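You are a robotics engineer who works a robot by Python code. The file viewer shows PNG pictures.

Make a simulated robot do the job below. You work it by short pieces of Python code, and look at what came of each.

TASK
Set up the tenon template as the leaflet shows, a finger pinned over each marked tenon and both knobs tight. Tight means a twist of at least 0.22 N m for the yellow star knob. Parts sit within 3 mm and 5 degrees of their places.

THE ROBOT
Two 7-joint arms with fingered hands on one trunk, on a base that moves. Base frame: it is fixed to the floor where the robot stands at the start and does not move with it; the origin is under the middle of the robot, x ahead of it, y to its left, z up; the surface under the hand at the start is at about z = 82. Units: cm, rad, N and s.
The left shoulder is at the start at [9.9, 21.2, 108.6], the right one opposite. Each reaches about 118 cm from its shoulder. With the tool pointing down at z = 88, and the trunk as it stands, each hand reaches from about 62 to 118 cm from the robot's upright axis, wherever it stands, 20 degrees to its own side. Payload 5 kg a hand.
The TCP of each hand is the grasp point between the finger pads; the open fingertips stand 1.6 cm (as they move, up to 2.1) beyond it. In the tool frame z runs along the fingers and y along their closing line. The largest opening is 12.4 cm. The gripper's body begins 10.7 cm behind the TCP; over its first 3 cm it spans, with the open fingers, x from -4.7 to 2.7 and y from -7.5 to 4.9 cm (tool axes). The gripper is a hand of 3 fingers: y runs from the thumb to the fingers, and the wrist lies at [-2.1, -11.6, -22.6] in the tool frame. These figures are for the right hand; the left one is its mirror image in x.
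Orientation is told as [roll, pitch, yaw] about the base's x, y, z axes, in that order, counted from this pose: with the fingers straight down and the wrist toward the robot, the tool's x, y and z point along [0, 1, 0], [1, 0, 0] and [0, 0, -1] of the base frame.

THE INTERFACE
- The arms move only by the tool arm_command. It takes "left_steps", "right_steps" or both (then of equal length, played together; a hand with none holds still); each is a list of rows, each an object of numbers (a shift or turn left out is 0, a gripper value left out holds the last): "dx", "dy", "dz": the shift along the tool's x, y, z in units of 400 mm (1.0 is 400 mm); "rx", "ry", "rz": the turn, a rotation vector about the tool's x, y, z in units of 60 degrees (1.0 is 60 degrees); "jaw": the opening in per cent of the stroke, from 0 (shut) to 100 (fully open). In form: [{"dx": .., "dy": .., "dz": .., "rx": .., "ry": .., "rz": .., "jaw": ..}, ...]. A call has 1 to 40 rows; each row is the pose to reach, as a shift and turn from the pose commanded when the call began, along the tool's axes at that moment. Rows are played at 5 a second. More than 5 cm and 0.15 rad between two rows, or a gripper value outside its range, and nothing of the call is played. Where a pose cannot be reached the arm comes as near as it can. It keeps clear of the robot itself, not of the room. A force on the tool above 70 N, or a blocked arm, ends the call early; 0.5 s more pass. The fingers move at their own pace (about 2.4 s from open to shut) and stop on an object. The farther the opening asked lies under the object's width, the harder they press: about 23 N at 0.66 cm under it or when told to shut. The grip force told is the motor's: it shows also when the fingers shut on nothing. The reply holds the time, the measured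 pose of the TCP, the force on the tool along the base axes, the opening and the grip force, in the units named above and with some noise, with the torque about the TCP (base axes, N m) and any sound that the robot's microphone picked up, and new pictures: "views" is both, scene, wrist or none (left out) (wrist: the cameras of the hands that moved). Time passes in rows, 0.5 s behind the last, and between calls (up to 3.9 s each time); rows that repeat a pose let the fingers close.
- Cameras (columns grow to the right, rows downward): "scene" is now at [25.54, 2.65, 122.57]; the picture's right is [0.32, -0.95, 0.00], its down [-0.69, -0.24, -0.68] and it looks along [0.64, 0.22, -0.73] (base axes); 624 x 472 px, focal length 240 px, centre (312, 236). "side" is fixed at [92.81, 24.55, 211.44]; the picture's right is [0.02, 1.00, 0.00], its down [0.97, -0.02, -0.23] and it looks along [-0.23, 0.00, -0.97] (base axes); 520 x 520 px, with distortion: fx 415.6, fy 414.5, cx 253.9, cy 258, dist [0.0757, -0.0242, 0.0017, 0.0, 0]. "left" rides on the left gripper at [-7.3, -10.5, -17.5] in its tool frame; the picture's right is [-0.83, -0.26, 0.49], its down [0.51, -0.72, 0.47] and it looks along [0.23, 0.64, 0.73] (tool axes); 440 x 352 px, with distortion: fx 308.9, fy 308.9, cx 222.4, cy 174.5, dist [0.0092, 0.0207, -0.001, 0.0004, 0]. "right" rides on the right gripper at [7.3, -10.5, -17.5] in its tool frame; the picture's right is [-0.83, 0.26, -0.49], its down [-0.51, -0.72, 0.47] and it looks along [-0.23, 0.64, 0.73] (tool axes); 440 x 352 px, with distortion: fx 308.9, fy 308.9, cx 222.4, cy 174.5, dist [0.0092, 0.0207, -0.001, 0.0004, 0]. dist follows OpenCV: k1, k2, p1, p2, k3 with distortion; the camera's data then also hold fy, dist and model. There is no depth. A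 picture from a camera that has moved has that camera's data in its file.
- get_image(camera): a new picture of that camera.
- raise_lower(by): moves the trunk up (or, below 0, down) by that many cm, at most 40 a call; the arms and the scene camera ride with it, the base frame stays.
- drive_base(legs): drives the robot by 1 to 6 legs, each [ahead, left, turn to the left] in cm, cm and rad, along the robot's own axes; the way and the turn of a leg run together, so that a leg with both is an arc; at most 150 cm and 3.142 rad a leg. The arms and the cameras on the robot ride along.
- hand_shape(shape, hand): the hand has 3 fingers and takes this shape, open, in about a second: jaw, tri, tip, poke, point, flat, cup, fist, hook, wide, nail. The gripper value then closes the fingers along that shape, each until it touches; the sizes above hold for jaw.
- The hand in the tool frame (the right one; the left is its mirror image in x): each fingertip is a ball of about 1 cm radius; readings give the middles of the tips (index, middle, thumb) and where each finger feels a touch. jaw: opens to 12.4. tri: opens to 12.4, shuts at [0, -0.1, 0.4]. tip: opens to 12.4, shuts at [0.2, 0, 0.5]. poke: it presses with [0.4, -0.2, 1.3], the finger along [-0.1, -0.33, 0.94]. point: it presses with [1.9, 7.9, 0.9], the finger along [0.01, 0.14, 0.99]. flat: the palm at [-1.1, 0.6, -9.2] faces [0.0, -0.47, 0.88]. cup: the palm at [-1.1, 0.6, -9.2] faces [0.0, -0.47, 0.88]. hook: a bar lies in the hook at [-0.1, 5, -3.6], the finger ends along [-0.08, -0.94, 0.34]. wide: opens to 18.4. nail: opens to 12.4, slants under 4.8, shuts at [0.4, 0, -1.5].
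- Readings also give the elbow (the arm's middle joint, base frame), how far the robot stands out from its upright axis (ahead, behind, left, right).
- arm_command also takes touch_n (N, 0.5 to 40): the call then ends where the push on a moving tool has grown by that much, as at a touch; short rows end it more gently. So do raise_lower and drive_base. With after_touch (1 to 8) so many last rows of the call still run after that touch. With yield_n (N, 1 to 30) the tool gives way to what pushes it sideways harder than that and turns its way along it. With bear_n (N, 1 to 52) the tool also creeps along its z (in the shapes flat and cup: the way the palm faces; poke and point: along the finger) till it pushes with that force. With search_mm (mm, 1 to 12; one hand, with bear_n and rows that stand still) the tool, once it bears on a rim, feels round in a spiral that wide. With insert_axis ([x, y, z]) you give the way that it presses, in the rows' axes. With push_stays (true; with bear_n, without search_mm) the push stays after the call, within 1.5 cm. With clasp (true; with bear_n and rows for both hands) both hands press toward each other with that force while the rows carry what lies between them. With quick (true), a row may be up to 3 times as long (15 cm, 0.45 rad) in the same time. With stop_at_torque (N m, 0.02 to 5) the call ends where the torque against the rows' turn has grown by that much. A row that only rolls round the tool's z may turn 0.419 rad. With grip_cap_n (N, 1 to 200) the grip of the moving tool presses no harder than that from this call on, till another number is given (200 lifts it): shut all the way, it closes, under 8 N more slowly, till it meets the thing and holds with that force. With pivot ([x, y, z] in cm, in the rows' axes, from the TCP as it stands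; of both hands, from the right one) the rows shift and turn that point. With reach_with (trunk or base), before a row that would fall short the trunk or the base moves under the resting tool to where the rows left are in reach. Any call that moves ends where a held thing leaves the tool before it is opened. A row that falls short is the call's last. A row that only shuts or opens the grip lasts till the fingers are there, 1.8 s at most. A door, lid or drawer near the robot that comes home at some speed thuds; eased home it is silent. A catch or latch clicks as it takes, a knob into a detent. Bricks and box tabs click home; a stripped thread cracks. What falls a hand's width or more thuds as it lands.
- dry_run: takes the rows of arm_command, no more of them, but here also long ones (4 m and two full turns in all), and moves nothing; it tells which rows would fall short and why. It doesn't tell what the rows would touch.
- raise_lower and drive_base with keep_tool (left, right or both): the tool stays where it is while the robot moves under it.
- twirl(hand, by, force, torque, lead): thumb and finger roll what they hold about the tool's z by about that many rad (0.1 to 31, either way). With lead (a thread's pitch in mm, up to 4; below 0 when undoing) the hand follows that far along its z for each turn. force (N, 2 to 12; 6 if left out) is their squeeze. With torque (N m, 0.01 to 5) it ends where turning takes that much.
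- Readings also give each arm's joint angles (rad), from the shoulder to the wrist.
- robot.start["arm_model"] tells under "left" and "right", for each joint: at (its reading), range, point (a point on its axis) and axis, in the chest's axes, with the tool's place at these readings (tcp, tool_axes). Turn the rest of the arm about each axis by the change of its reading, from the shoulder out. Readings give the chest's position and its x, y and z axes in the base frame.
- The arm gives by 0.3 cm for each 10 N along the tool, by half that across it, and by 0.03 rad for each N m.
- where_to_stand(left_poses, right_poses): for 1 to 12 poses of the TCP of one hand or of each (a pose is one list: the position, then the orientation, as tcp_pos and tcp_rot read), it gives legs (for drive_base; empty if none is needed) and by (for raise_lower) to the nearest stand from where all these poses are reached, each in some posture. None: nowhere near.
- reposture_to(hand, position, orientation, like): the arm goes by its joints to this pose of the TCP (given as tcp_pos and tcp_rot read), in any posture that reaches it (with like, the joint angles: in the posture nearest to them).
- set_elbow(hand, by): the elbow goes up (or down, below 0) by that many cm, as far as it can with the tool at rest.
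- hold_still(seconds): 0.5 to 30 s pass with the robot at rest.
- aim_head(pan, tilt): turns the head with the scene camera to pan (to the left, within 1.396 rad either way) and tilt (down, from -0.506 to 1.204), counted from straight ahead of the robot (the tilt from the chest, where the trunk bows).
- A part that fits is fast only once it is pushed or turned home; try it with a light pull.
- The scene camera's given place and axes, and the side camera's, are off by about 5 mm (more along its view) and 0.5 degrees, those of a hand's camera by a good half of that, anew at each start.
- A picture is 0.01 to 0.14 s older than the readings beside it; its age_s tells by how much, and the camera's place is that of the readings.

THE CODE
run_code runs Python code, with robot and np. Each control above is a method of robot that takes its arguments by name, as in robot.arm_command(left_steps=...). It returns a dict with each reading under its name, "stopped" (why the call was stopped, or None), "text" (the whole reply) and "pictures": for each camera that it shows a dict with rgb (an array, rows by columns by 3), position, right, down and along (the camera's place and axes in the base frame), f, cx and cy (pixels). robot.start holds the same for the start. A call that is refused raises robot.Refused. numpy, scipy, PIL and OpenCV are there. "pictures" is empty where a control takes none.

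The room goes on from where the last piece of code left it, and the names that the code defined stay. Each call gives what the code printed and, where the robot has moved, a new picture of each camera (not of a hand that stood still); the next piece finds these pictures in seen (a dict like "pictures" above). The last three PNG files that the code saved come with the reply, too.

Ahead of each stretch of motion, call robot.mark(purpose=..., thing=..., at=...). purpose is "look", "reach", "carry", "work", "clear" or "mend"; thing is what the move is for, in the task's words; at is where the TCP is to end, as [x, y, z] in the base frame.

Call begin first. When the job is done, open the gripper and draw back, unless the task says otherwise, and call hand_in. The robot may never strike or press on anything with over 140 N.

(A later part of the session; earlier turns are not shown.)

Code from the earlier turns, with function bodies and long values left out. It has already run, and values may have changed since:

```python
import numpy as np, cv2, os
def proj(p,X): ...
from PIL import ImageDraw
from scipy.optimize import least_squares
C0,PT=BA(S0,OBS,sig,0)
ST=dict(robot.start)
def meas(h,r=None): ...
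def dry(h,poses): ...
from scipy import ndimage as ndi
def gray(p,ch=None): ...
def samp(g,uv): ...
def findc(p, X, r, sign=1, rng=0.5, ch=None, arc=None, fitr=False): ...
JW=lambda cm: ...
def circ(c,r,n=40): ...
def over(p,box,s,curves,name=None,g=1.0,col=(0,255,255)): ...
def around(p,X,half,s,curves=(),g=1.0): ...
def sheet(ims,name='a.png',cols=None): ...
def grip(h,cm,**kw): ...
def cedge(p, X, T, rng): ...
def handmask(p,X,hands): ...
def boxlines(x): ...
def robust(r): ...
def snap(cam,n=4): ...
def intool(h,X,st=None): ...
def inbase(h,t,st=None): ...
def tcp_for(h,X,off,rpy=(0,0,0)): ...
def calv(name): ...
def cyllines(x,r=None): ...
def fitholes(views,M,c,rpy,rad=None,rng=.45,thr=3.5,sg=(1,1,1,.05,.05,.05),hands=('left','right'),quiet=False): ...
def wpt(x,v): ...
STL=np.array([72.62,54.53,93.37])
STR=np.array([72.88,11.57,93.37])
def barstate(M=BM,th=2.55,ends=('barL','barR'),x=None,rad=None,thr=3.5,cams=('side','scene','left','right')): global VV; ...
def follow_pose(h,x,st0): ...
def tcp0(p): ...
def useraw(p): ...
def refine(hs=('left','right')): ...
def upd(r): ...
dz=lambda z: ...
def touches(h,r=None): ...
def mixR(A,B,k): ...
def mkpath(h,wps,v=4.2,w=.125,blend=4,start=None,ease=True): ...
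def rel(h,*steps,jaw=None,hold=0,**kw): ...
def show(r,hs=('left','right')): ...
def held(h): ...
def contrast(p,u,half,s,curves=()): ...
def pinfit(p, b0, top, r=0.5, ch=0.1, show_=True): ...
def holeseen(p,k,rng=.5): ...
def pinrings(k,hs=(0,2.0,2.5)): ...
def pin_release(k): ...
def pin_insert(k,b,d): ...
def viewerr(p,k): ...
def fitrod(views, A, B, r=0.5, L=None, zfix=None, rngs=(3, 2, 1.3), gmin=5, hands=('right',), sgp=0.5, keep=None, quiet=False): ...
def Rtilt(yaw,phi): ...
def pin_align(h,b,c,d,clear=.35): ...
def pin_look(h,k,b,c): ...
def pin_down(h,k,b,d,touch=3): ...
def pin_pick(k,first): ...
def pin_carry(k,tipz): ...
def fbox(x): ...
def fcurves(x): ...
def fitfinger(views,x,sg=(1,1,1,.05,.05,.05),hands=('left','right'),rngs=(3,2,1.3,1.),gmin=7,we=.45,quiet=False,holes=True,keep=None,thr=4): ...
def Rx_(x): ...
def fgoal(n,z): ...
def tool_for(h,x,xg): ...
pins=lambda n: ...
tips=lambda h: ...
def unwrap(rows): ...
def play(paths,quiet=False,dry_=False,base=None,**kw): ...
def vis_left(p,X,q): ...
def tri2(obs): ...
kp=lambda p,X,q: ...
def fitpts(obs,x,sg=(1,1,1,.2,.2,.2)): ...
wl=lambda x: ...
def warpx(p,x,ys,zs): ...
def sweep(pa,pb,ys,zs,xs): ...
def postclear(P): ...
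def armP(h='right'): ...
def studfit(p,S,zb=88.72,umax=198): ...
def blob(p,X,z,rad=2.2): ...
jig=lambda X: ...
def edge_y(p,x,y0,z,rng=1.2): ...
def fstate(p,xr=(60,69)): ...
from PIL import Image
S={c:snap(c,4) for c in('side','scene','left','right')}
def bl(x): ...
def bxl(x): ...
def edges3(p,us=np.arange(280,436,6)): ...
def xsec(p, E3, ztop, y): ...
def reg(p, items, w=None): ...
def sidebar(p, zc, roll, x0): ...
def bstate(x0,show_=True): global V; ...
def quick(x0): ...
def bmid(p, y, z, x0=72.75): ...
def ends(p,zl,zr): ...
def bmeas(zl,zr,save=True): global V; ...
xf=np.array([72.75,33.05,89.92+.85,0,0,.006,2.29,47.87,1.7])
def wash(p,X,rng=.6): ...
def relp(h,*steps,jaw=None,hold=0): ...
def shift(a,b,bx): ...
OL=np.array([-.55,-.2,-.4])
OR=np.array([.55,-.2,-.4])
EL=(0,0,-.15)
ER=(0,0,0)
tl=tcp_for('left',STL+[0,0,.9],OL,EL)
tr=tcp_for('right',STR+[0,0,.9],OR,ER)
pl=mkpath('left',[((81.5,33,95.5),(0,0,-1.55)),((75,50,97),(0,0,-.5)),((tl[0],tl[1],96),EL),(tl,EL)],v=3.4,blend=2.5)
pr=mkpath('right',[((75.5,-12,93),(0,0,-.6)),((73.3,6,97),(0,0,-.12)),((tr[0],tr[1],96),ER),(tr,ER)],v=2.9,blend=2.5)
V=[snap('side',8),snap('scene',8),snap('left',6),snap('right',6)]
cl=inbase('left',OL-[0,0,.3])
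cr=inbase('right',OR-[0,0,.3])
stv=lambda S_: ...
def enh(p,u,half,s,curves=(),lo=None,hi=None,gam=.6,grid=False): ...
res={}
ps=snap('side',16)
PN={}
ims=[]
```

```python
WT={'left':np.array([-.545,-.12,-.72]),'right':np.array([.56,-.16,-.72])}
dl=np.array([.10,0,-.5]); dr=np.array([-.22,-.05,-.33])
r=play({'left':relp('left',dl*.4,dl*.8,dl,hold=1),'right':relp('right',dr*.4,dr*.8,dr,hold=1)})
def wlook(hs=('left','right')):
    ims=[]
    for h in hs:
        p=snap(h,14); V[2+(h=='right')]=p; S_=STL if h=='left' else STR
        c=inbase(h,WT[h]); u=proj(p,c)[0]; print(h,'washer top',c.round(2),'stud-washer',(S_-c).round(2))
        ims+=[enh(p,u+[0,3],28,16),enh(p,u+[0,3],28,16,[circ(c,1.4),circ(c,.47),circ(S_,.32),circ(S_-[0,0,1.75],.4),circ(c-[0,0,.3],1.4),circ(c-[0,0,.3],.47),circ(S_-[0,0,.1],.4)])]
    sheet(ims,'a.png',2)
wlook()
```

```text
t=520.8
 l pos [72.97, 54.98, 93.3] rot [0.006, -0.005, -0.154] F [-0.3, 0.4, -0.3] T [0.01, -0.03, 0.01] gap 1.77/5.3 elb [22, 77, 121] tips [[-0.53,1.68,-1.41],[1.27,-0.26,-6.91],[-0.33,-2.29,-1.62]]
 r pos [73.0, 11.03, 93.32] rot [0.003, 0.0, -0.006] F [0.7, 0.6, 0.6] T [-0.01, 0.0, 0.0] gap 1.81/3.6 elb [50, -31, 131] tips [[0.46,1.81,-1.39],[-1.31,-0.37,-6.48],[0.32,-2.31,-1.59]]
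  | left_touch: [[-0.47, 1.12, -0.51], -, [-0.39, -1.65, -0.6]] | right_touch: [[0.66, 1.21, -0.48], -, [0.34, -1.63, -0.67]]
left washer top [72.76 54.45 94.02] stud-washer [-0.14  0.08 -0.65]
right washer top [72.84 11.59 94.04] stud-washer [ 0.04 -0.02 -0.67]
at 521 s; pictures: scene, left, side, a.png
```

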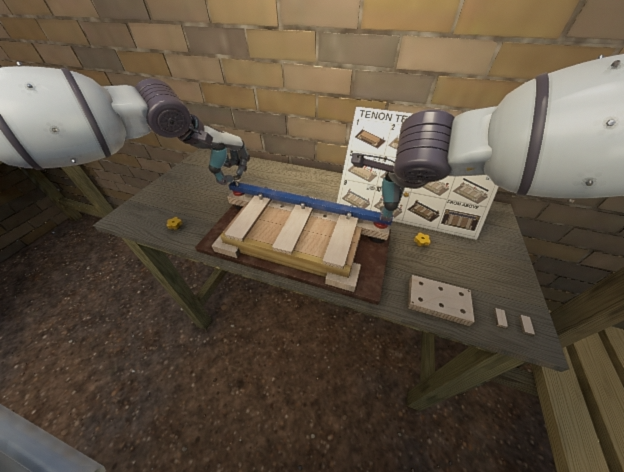

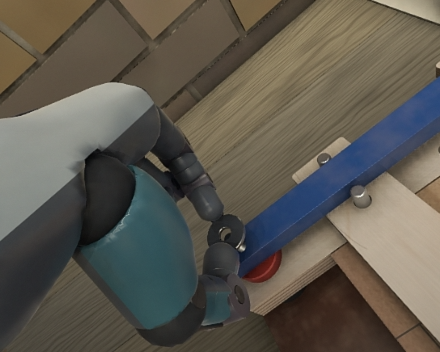

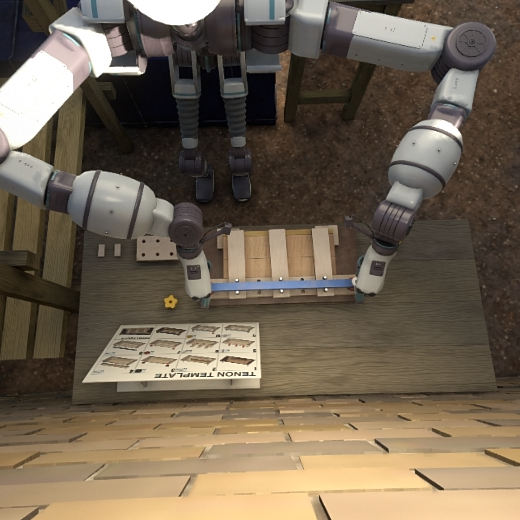

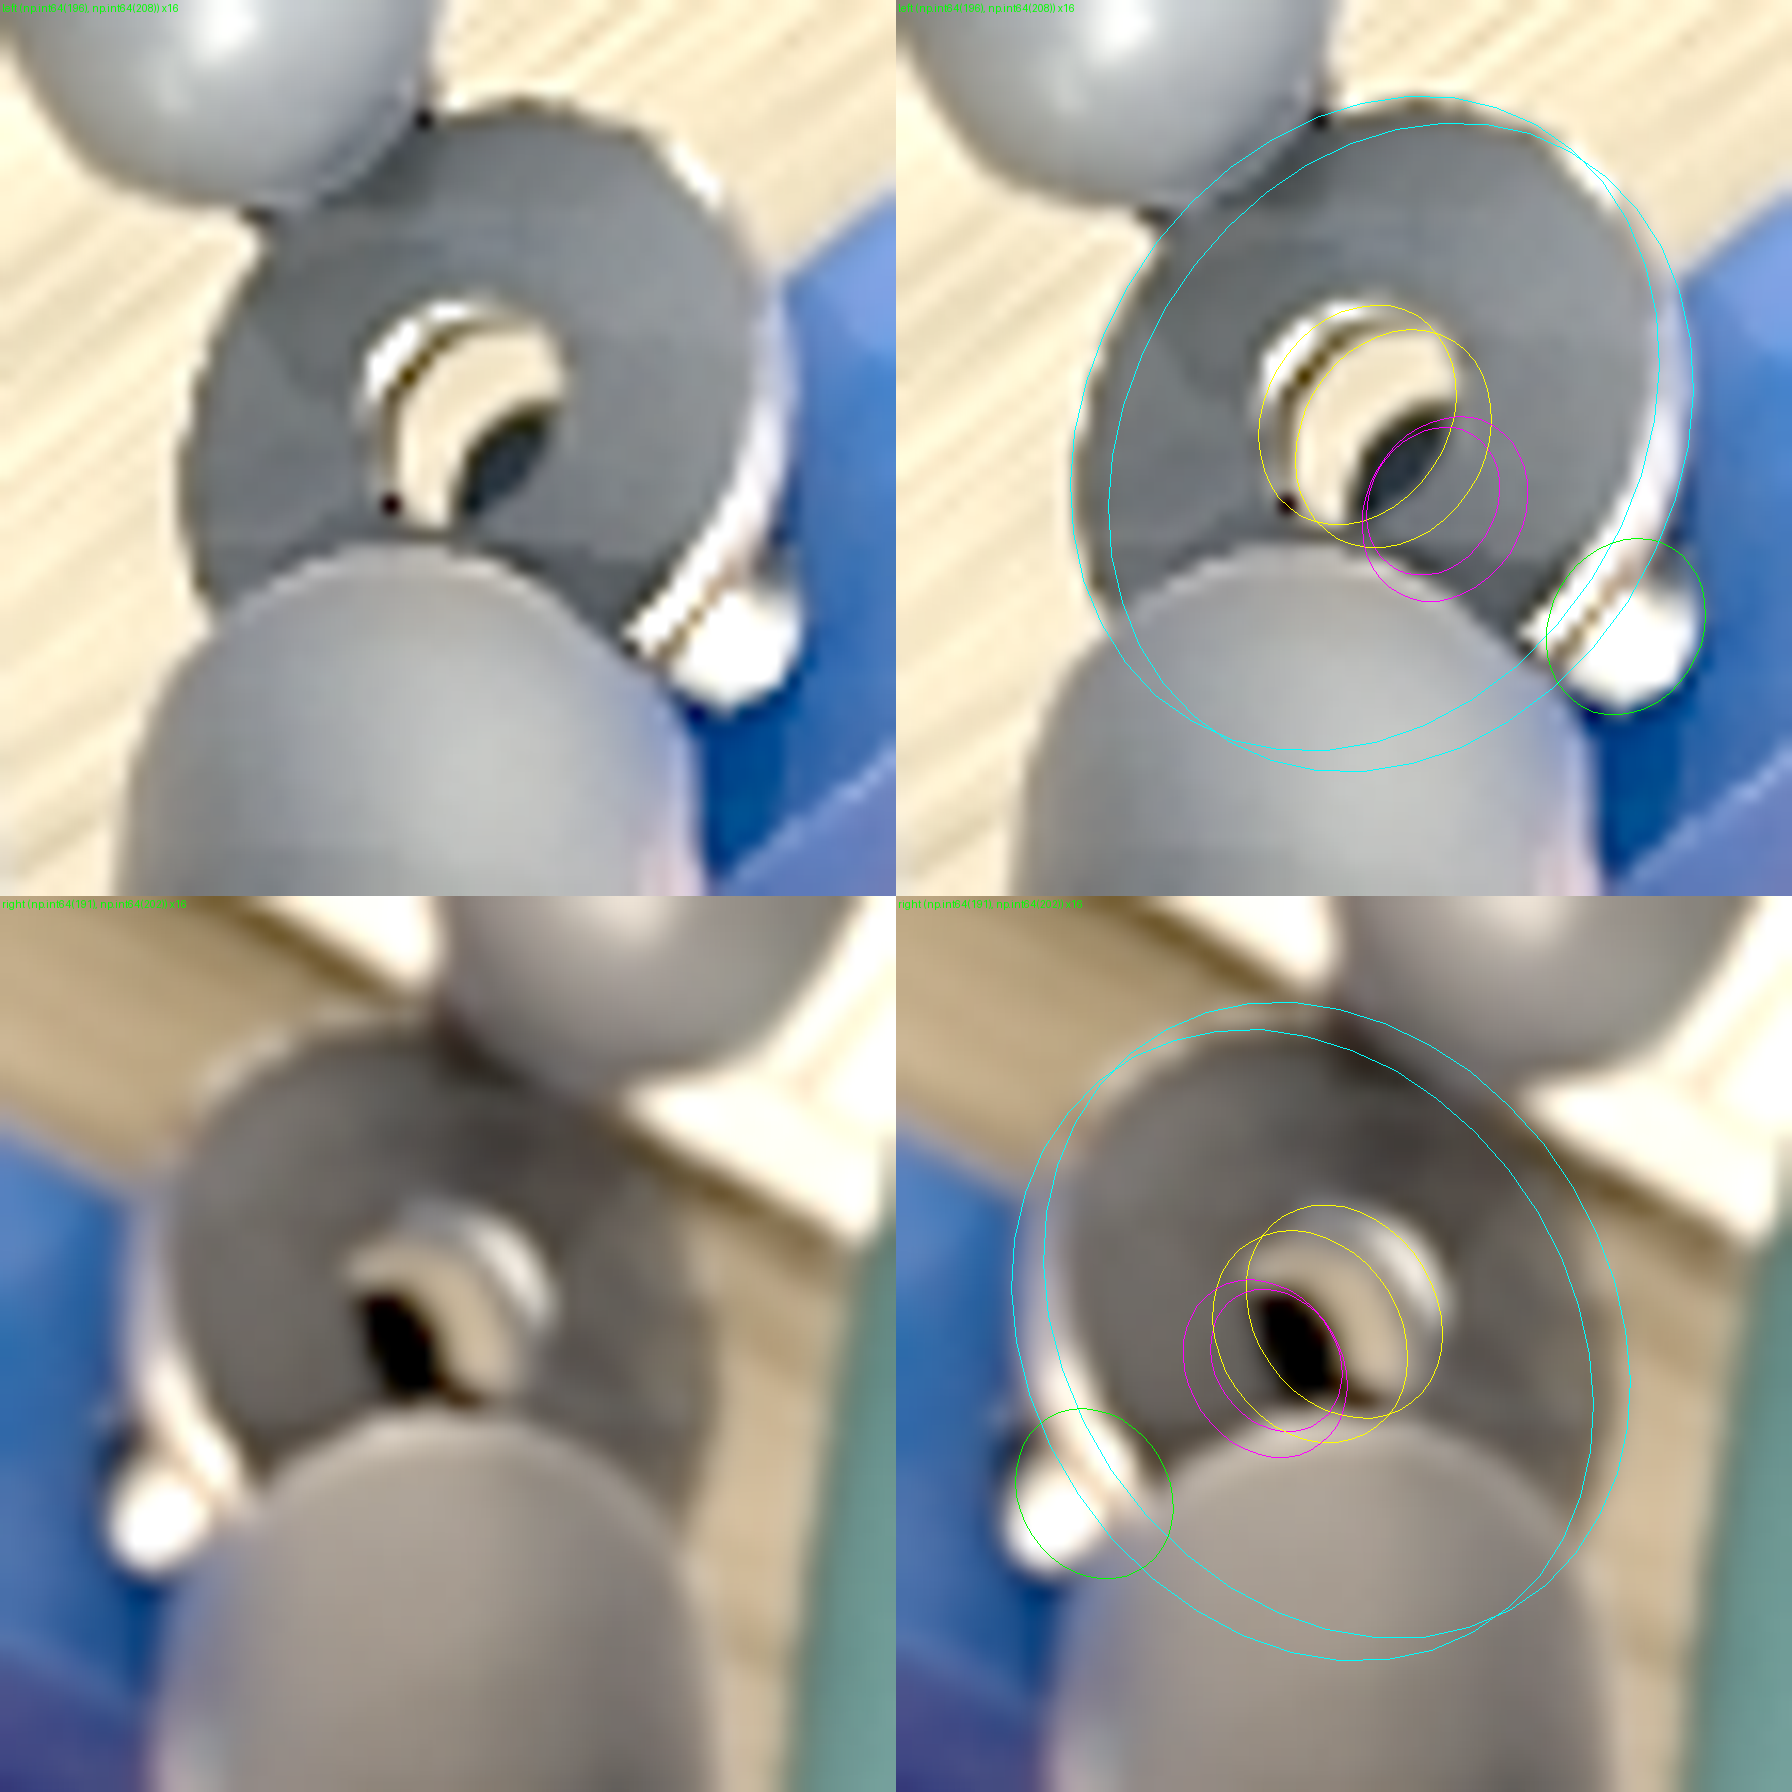

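```python
robot.mark(purpose='carry',thing='washers',at=[73.0,11.03,91.2])
zs=[-.15,-.3,-.5,-.8,-1.2,-1.6,-1.9,-2.1,-2.25]
r=play({'left':relp('left',[-.04,.03,0],[-.08,.055,0]),'right':relp('right',*[[0,.01,z] for z in zs])},touch_n=2.5)
wlook()
```

```text
t=523.4 STOP: stopped in row 9 (right hand): the force on the tool changed by as muc
 l pos [72.89, 55.04, 93.29] rot [0.007, -0.005, -0.154] F [0.4, -0.1, -0.3] T [0.04, -0.01, -0.01] gap 1.74/5.4 elb [22, 77, 121] tips [[-0.53,1.68,-1.41],[1.27,-0.26,-6.91],[-0.28,-2.22,-1.58]]
 r pos [72.85, 10.95, 91.18] rot [0.002, -0.001, -0.005] F [-0.1, 0.6, -0.2] T [0.02, 0.01, -0.03] gap 1.93/3.2 elb [50, -31, 129] tips [[0.48,1.75,-1.54],[-1.31,-0.37,-6.48],[0.16,-2.22,-1.58]]
  | left_touch: [[-0.4, 1.1, -0.5], -, [-0.44, -1.65, -0.57]] | right_touch: [[0.37, 1.15, -0.67], -, [0.31, -1.53, -0.72]]
left washer top [72.68 54.51 94.  ] stud-washer [-0.06  0.02 -0.63]
right washer top [72.69 11.51 91.9 ] stud-washer [0.19 0.06 1.47]
at 523 s; pictures: scene, right, side, a.png
```

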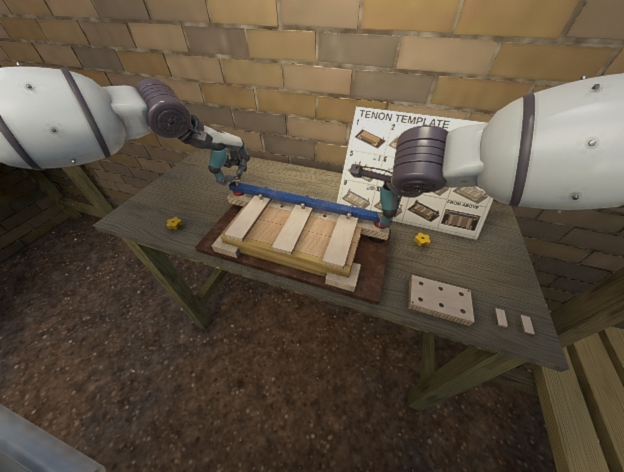

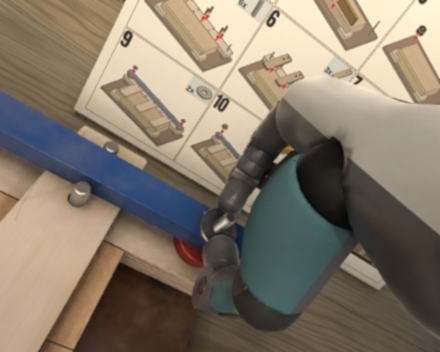

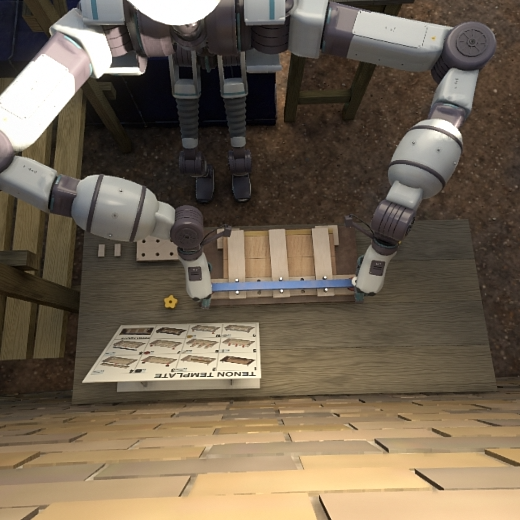

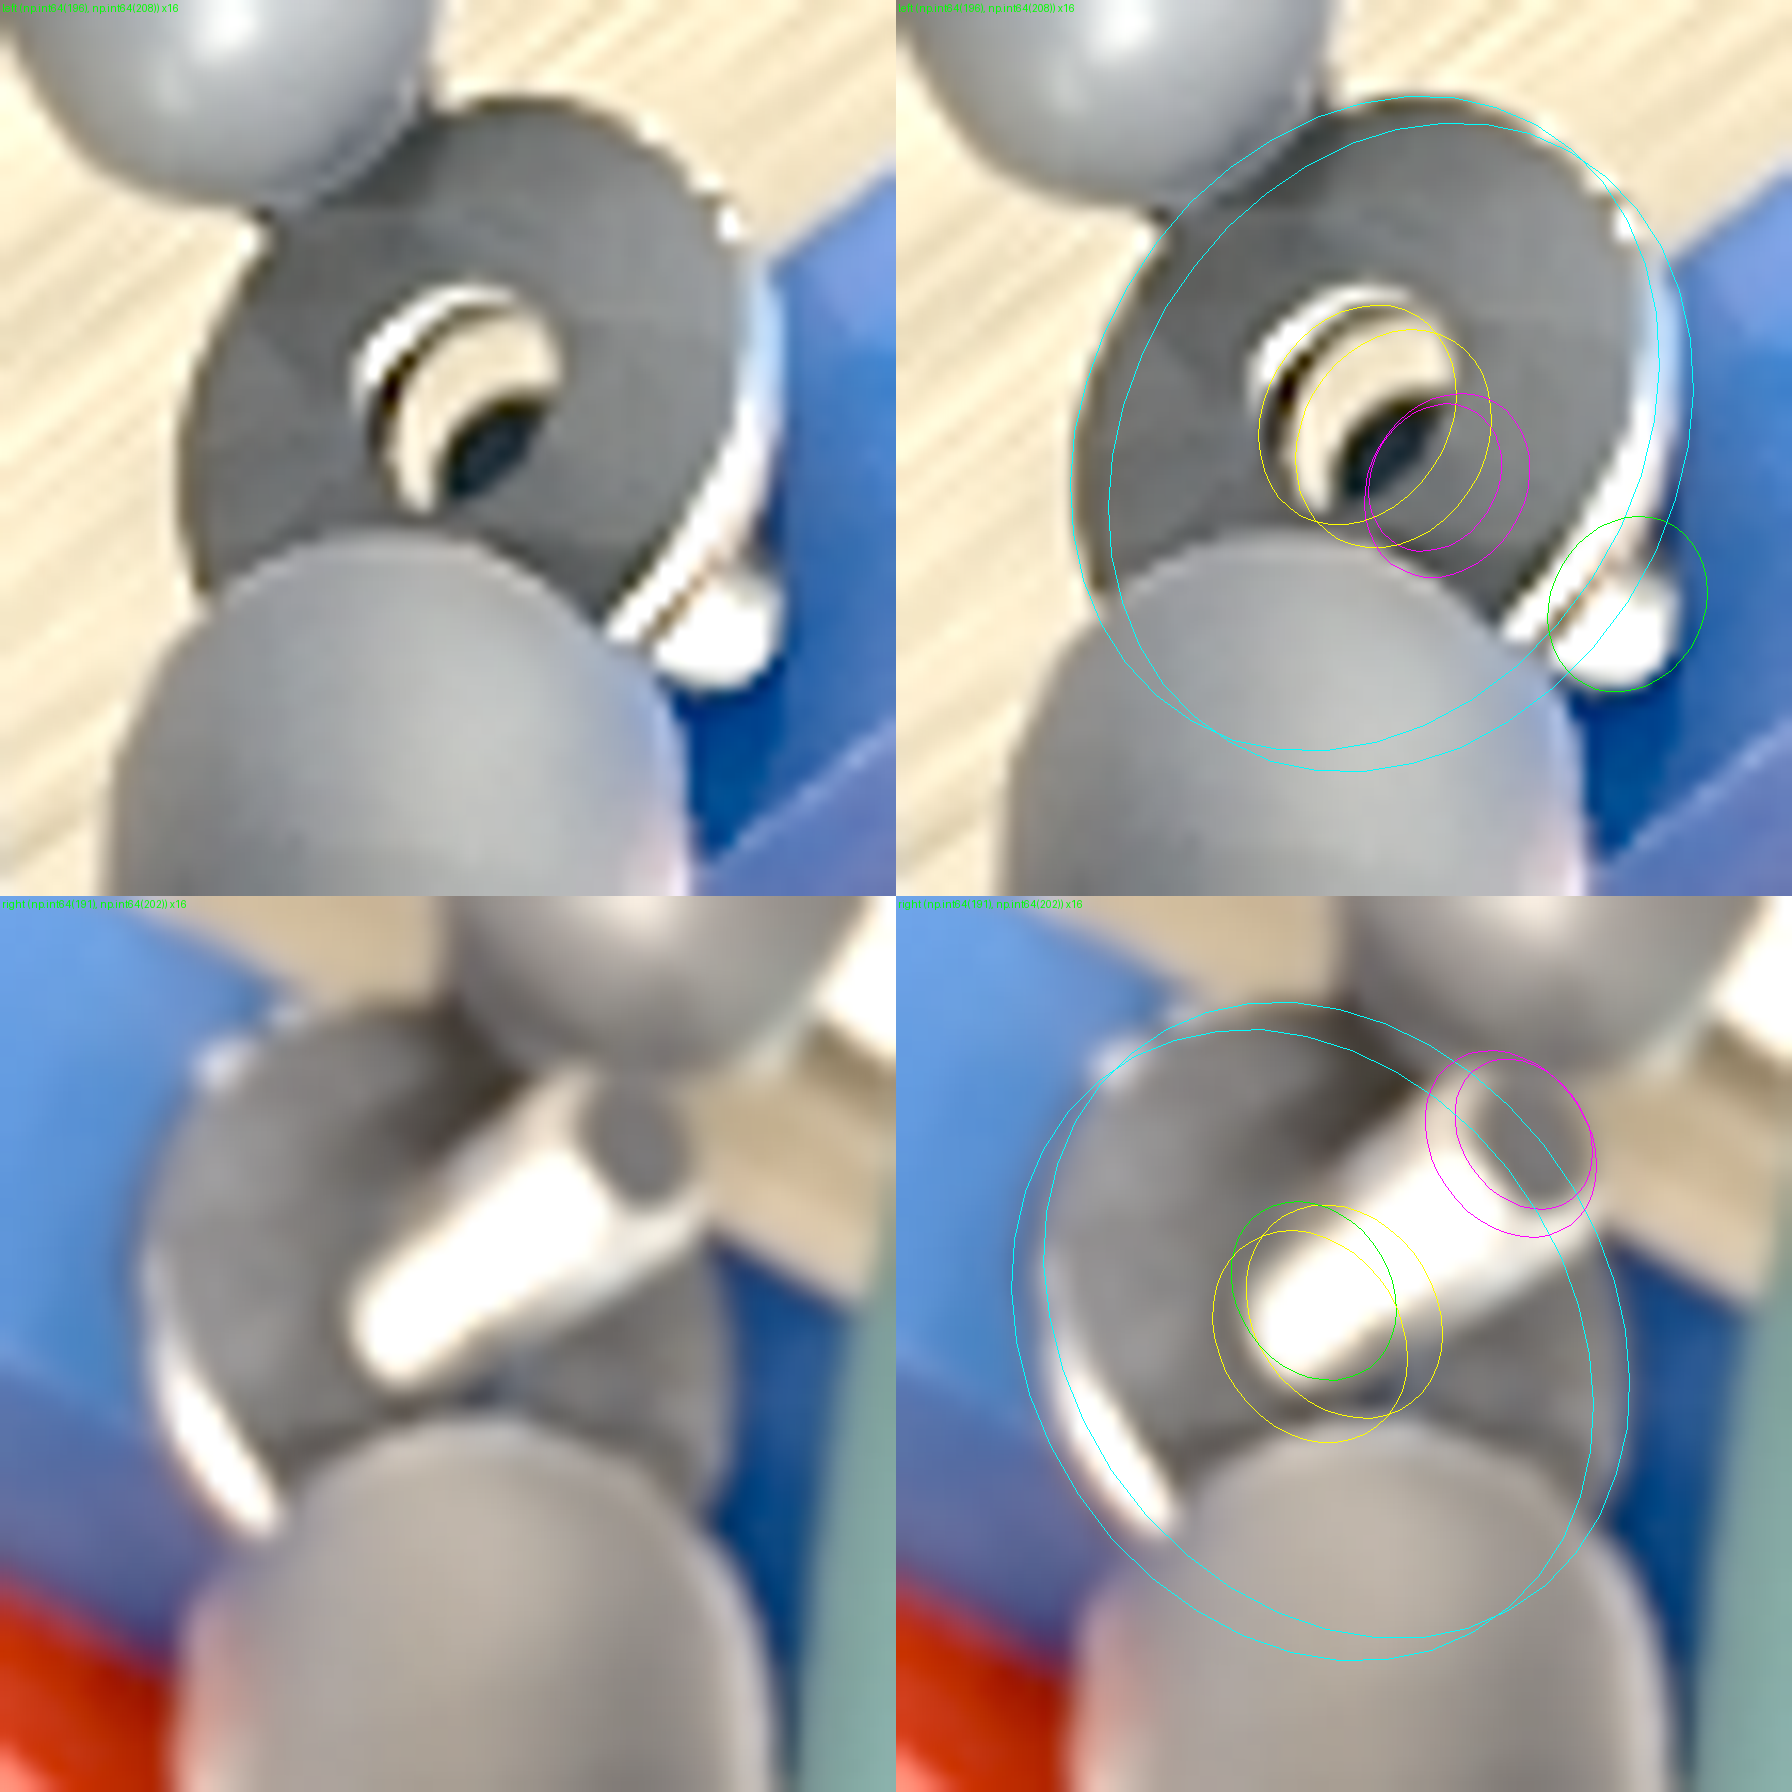

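```python
robot.mark(purpose='carry',thing='washers',at=[72.88,55.1,91.2])
zs=[-.03,-.15,-.3,-.5,-.8,-1.2,-1.6,-1.9,-2.1,-2.25]
r=play({'left':relp('left',*[[-.02,.065,z] for z in zs]),'right':relp('right',[.1,.03,0],jaw=JW(4.0))},touch_n=2.5)
wlook()
```

```text
t=526.1 STOP: stopped in row 10 (left hand): the force on the tool changed by as muc
 l pos [72.83, 55.03, 91.32] rot [0.007, -0.005, -0.154] F [0.1, -0.7, 0.9] T [-0.02, 0.04, -0.01] gap 1.72/5.0 elb [22, 77, 121] tips [[-0.52,1.83,-1.39],[1.27,-0.26,-6.91],[-0.29,-2.2,-1.75]]
 r pos [73.06, 11.02, 91.31] rot [0.002, -0.0, -0.006] F [-0.2, 0.3, 0.6] T [0.0, -0.01, 0.01] gap 4.02/0.1 elb [51, -31, 130] tips [[0.47,3.03,-1.53],[-1.25,-0.36,-5.7],[0.27,-3.17,-1.64]]
  | left_touch: [[-0.4, 1.11, -0.64], -, [-0.36, -1.62, -0.62]]
left washer top [72.62 54.5  92.03] stud-washer [-0.    0.03  1.34]
right washer top [72.9  11.57 92.03] stud-washer [-0.02 -0.    1.34]
at 526 s; pictures: scene, right, left, side, a.png
```

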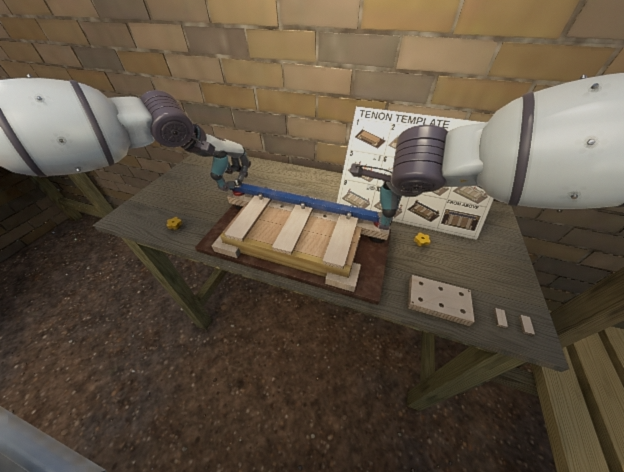

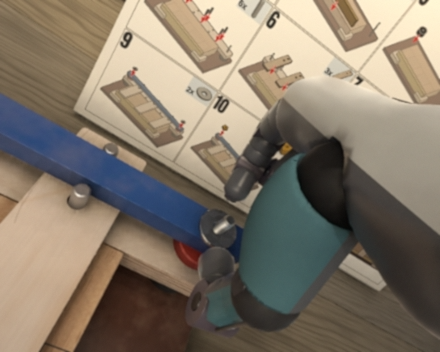

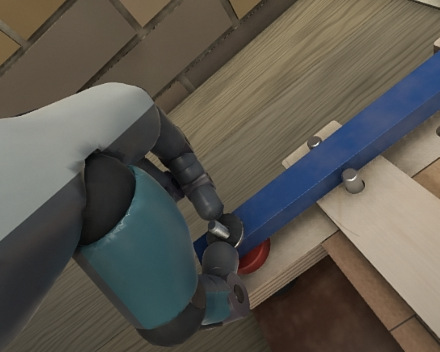

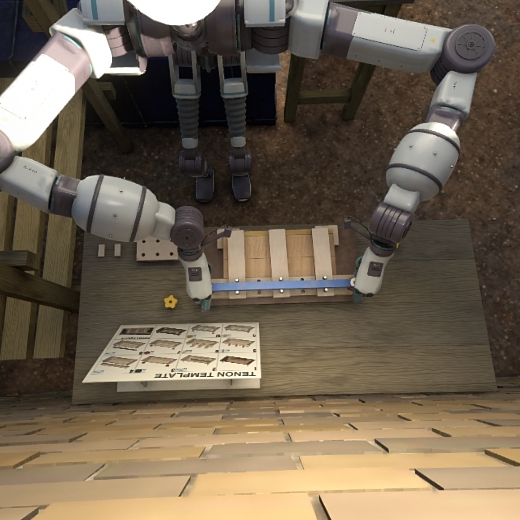

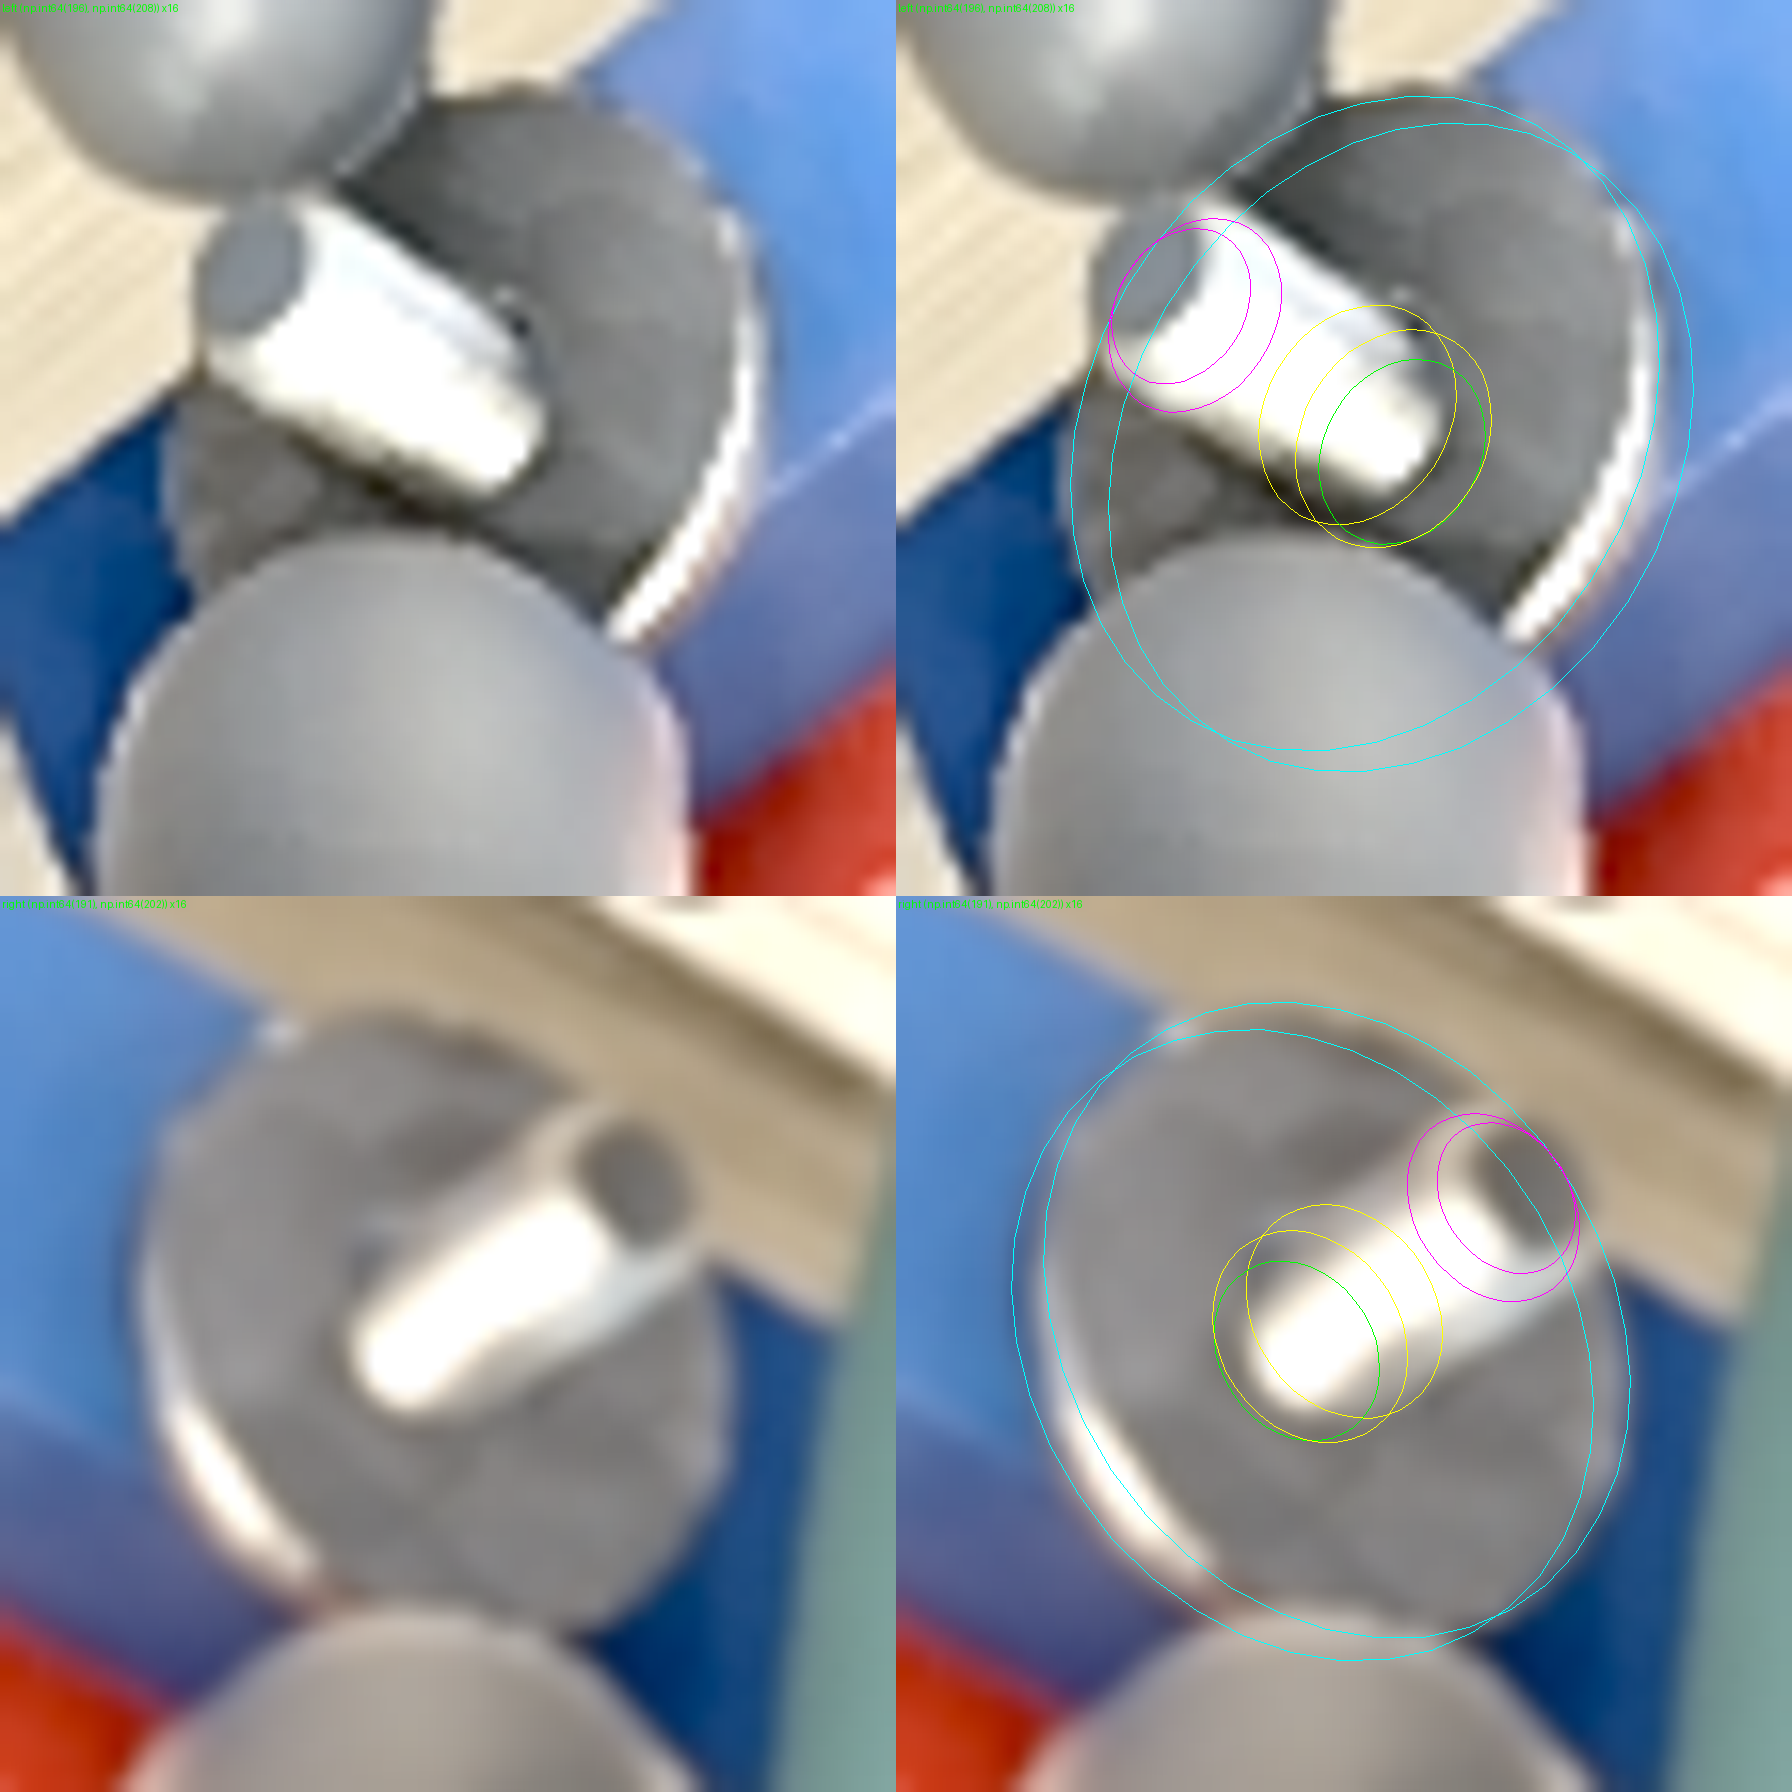

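```python
REFV=(V[2],V[3])
ps=snap('side',16); qs=snap('scene',16)
def starfit(p,X,ph=None,rngs=(2.5,1.5,1.2),keep=None,prm=(1.87,.3,0.),fixshape=False):
    th=np.linspace(0,2*np.pi,120,endpoint=False)
    def pts(v,t=th):
        rr=v[3]+v[4]*np.cos(5*(t-v[2]))+v[5]*np.cos(10*(t-v[2])); return np.c_[v[0]+rr*np.cos(t),v[1]+rr*np.sin(t),np.full(len(t),X[2])]
    if ph is None:
        g=ndi.spline_filter(gray(p,(1,.5,-1.5)),3); s=samp(g,proj(p,np.array(X)+np.c_[np.cos(th),np.sin(th),0*th]*1.87)); ph=np.angle((s*np.exp(5j*th)).sum())/5
    v=np.r_[X[0],X[1],ph,prm]
    for rg in rngs:
        P_=pts(v); T=pts(v,th+.01)-P_; T/=np.linalg.norm(T,axis=1,keepdims=True); u,nr,g=cedge(p,P_,T,rg); ok=g>10
        if keep: ok&=keep(P_,T)
        f=lambda v:((proj(p,pts(v)[ok])-u[ok])*nr[ok]).sum(1)
        v=least_squares(lambda v:np.r_[robust(f(v)/.25),(v[3:]-prm)/(.001 if fixshape else .2)],v).x
    print(p['cam'],'star',v.round(3).tolist(),ok.sum(),np.median(abs(f(v))).round(2)); return v,np.r_[pts(v),pts(v)[:1]]
kL,cL=starfit(ps,[58.55,69.7,84.35]); kR,cR=starfit(ps,[75.9,-.6,84.35])
KL=np.r_[kL[:2],84.35]; KR=np.r_[kR[:2],84.35]
sheet([around(ps,KL,12,24,[cL],1.2),around(ps,KR,12,24,[cR],1.2),enh(qs,proj(qs,KL-[0,0,1])[0],16,18,gam=.8),enh(qs,proj(qs,KR-[0,0,1])[0],16,18,gam=.8),enh(qs,proj(qs,KL-[0,0,1])[0],16,18,[cL,cL-[0,0,1.3],circ(KL-[0,0,2.5],1.0)],gam=.8),enh(qs,proj(qs,KR-[0,0,1])[0],16,18,[cR,cR-[0,0,1.3],circ(KR-[0,0,2.5],1.0)],gam=.8)],'a.png',3)
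```

```text
side star [58.947, 69.313, 0.66, 1.776, 0.435, -0.17] 73 0.34
side star [75.857, -0.533, 0.496, 1.82, 0.227, 0.007] 120 0.06
at 526 s; pictures: a.png
```

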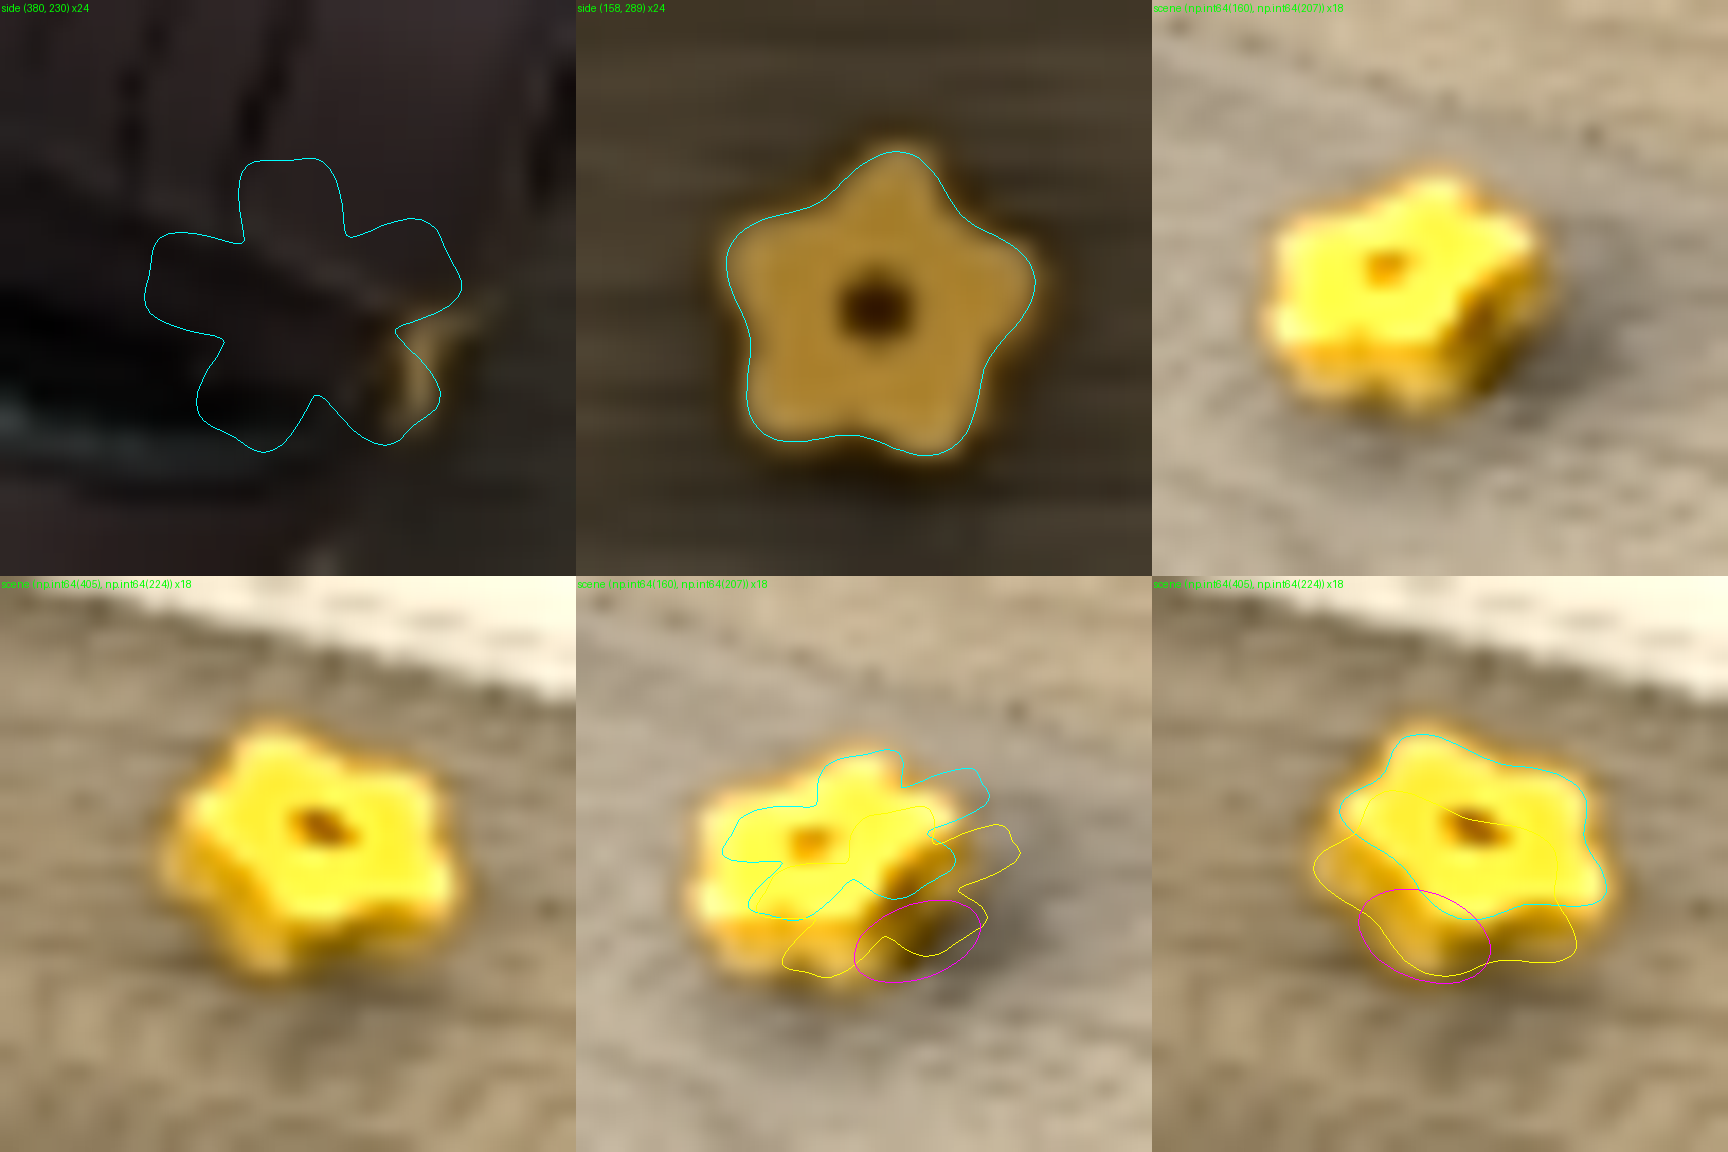

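```python
kL,cL=starfit(S['side'],[58.55,69.7,84.35],prm=(1.82,.23,0)); KL=np.r_[kL[:2],84.35]
print('lobes L',[round((kL[2]+k*2*np.pi/5+np.pi)%(2*np.pi)-np.pi,3) for k in range(5)])
print(ST["left joints allow a turn about the tool's z of"],ST["right joints allow a turn about the tool's z of"])
for h,S_ in(('left',STL),('right',STR)):
    for ys in([.5,1.0,1.2,1.4,1.6,1.8,2.0,2.2],[-.5,-1,-1.4,-1.6,-1.8,-2,-2.2,-2.4]):
        t=dry(h,[[S_[0],S_[1],95,0,0,y] for y in ys])['text']; print(h,ys[0],t[:330].replace('\n',' | '))
```

```text
side star [58.561, 69.795, 0.317, 1.813, 0.225, 0.014] 120 0.07
lobes L [np.float64(0.317), np.float64(1.573), np.float64(2.83), np.float64(-2.197), np.float64(-0.94)]
[3.316, -2.618] [5.061, -1.047]
left 0.5 every row is in reach | left fingertips at the last pose, as now bent (base frame): [[72.0, 56.4, 96.4], [71.8, 53.6, 101.9], [74.2, 53.0, 96.7]]
left -0.5 every row is in reach | left fingertips at the last pose, as now bent (base frame): [[71.0, 53.8, 96.4], [73.8, 53.9, 101.9], [74.1, 56.3, 96.7]]
right 0.5 right hand would fall short: row 3, 4, 5, 6, 7, 8 (row 3: joint 7 at its end (1 is at the shoulder); short by 0.0 cm and 0.157 rad; another posture of the arm reaches the last pose; with reach_with the robot looks for a place from which the rows are in reach) | right fingertips at the last pose, as now bent (base frame): [[70.8, 1
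right -0.5 every row is in reach | right fingertips at the last pose, as now bent (base frame): [[70.9, 9.2, 96.5], [72.3, 12.8, 100.7], [75.3, 13.5, 96.6]]
at 526 s; pictures: scene, side
```

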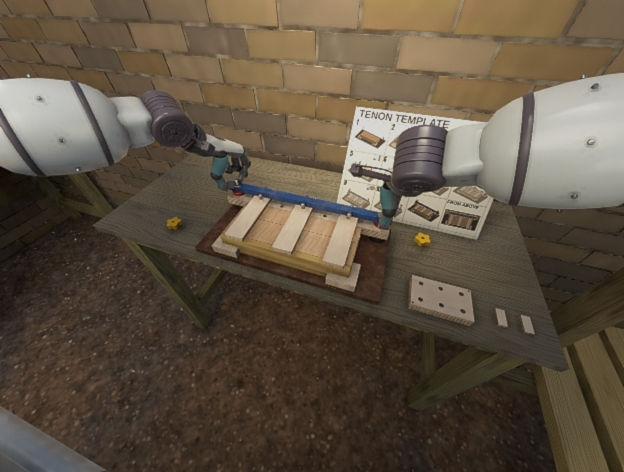

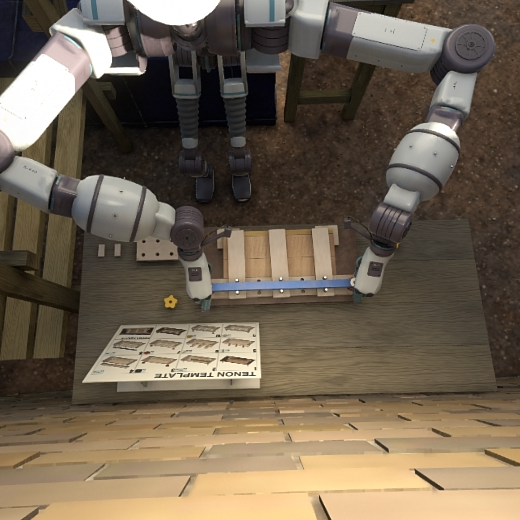

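```python
robot.mark(purpose='clear',thing='washers',at=[72.8,55.0,96])
r=grip('left',4.0)
EL=(0,0,.24); ER=(0,0,-.686)
KO={'left':np.array([.19,.05,0]),'right':np.array([-.19,.05,0])}
tl=tcp_for('left',KL,KO['left'],EL); tr=tcp_for('right',KR,KO['right'],ER); print(tl,tr)
pl=mkpath('left',[((72.83,55.05,95.8),(0,0,-.15)),((62,66,96),(0,0,.15)),((tl[0],tl[1],91.5),EL)],v=3.4,blend=2)
pr=mkpath('right',[((73.05,11.0,95.8),(0,0,0)),((75.3,1.5,96),(0,0,-.55)),((tr[0],tr[1],92),ER)],v=2.6,blend=2)
print(len(pl),len(pr),play({'left':pl,'right':pr},dry_=True))
robot.mark(purpose='reach',thing='yellow star knobs',at=[float(tr[0]),float(tr[1]),84.2])
r=play({'left':pl,'right':pr})
for h in('left','right'): r=upd(robot.hand_shape(shape='jaw',hand=h))
r=play({'left':mkpath('left',[((tl[0],tl[1],87.2),EL,JW(5.3))],v=.7),'right':mkpath('right',[((tr[0],tr[1],87.2),ER,JW(5.3))],v=.75)},grip_cap_n=15)
V=[snap('side',8),snap('scene',4),snap('left',6),snap('right',6)]
def vis(h,p): return lambda P_,T: handmask(p,P_,(h,))
out=[]
for h,p,k in(('left',V[2],kL),('right',V[3],kR)):
    v,c=starfit(p,np.r_[k[:2],84.35],ph=k[2],rngs=(5,3,1.5),prm=(1.82,.24,0.01),keep=lambda P_,T,p=p:(np.c_[T[:,1],-T[:,0]]@(P_[0]-p['position'])[:2])>0)
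    hh=findc(p,np.r_[v[:2],84.35],.42,rng=.4,fitr=True); print('hole',hh[0].round(2),round(hh[3],2),'in tool',intool(h,hh[0]).round(2))
    out.append(around(p,np.r_[v[:2],84.35],70,6,[c,circ(hh[0],hh[3])]+tips(h),1.3))
sheet(out,'a.png')
```

```text
t=527.5
 l pos [72.85, 55.04, 91.29] rot [0.007, -0.005, -0.154] F [-0.2, -0.2, -1.0] T [-0.01, 0.0, 0.03] gap 4.08/0.1 elb [22, 78, 121] tips [[-0.38,2.95,-1.54],[1.28,-0.34,-5.68],[-0.3,-3.05,-1.6]]
  | left_mean force: [0.1, 0.15, 0.3]
[58.56 69.6  84.35] [75.94 -0.35 84.35]
10 10 every row is in reach
t=530.0
 l pos [58.42, 69.76, 91.6] rot [-0.003, -0.003, 0.24] F [-0.1, 0.4, -0.1] T [0.03, -0.02, 0.01] gap 4.08/0.2 elb [4, 79, 117] tips [[-0.38,2.95,-1.54],[1.28,-0.34,-5.68],[-0.3,-3.05,-1.6]]
 r pos [76.0, -0.35, 92.02] rot [0.001, 0.001, -0.688] F [0.1, 0.8, -0.5] T [-0.03, 0.0, 0.01] gap 4.02/0.2 elb [49, -33, 130] tips [[0.47,3.03,-1.53],[-1.25,-0.36,-5.7],[0.27,-3.17,-1.64]]
t=534.5
 l pos [58.68, 69.61, 87.14] rot [-0.002, -0.004, 0.24] F [-0.5, -0.1, 0.6] T [-0.01, 0.0, -0.01] gap 5.3/0.1 elb [4, 79, 117] tips [[-0.91,3.58,0.5],[1.56,3.54,0.49],[-0.01,-3.74,0.44]]
 r pos [75.87, -0.34, 87.16] rot [-0.0, 0.001, -0.687] F [0.0, 0.1, 0.0] T [0.01, 0.02, -0.03] gap 5.3/0.0 elb [50, -32, 127] tips [[0.94,3.63,0.59],[-1.61,3.52,0.53],[0.02,-3.78,0.39]]
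left star [58.618, 69.874, 0.331, 1.818, 0.266, 0.005] 62 0.08
hole [58.62 69.89 84.35] 0.48 in tool [0.29 0.   2.79]
right star [75.823, -0.628, 0.493, 1.817, 0.257, 0.009] 56 0.07
hole [75.82 -0.62 84.35] 0.47 in tool [-0.26  0.14  2.81]
at 535 s; pictures: scene, right, left, side, a.png
```

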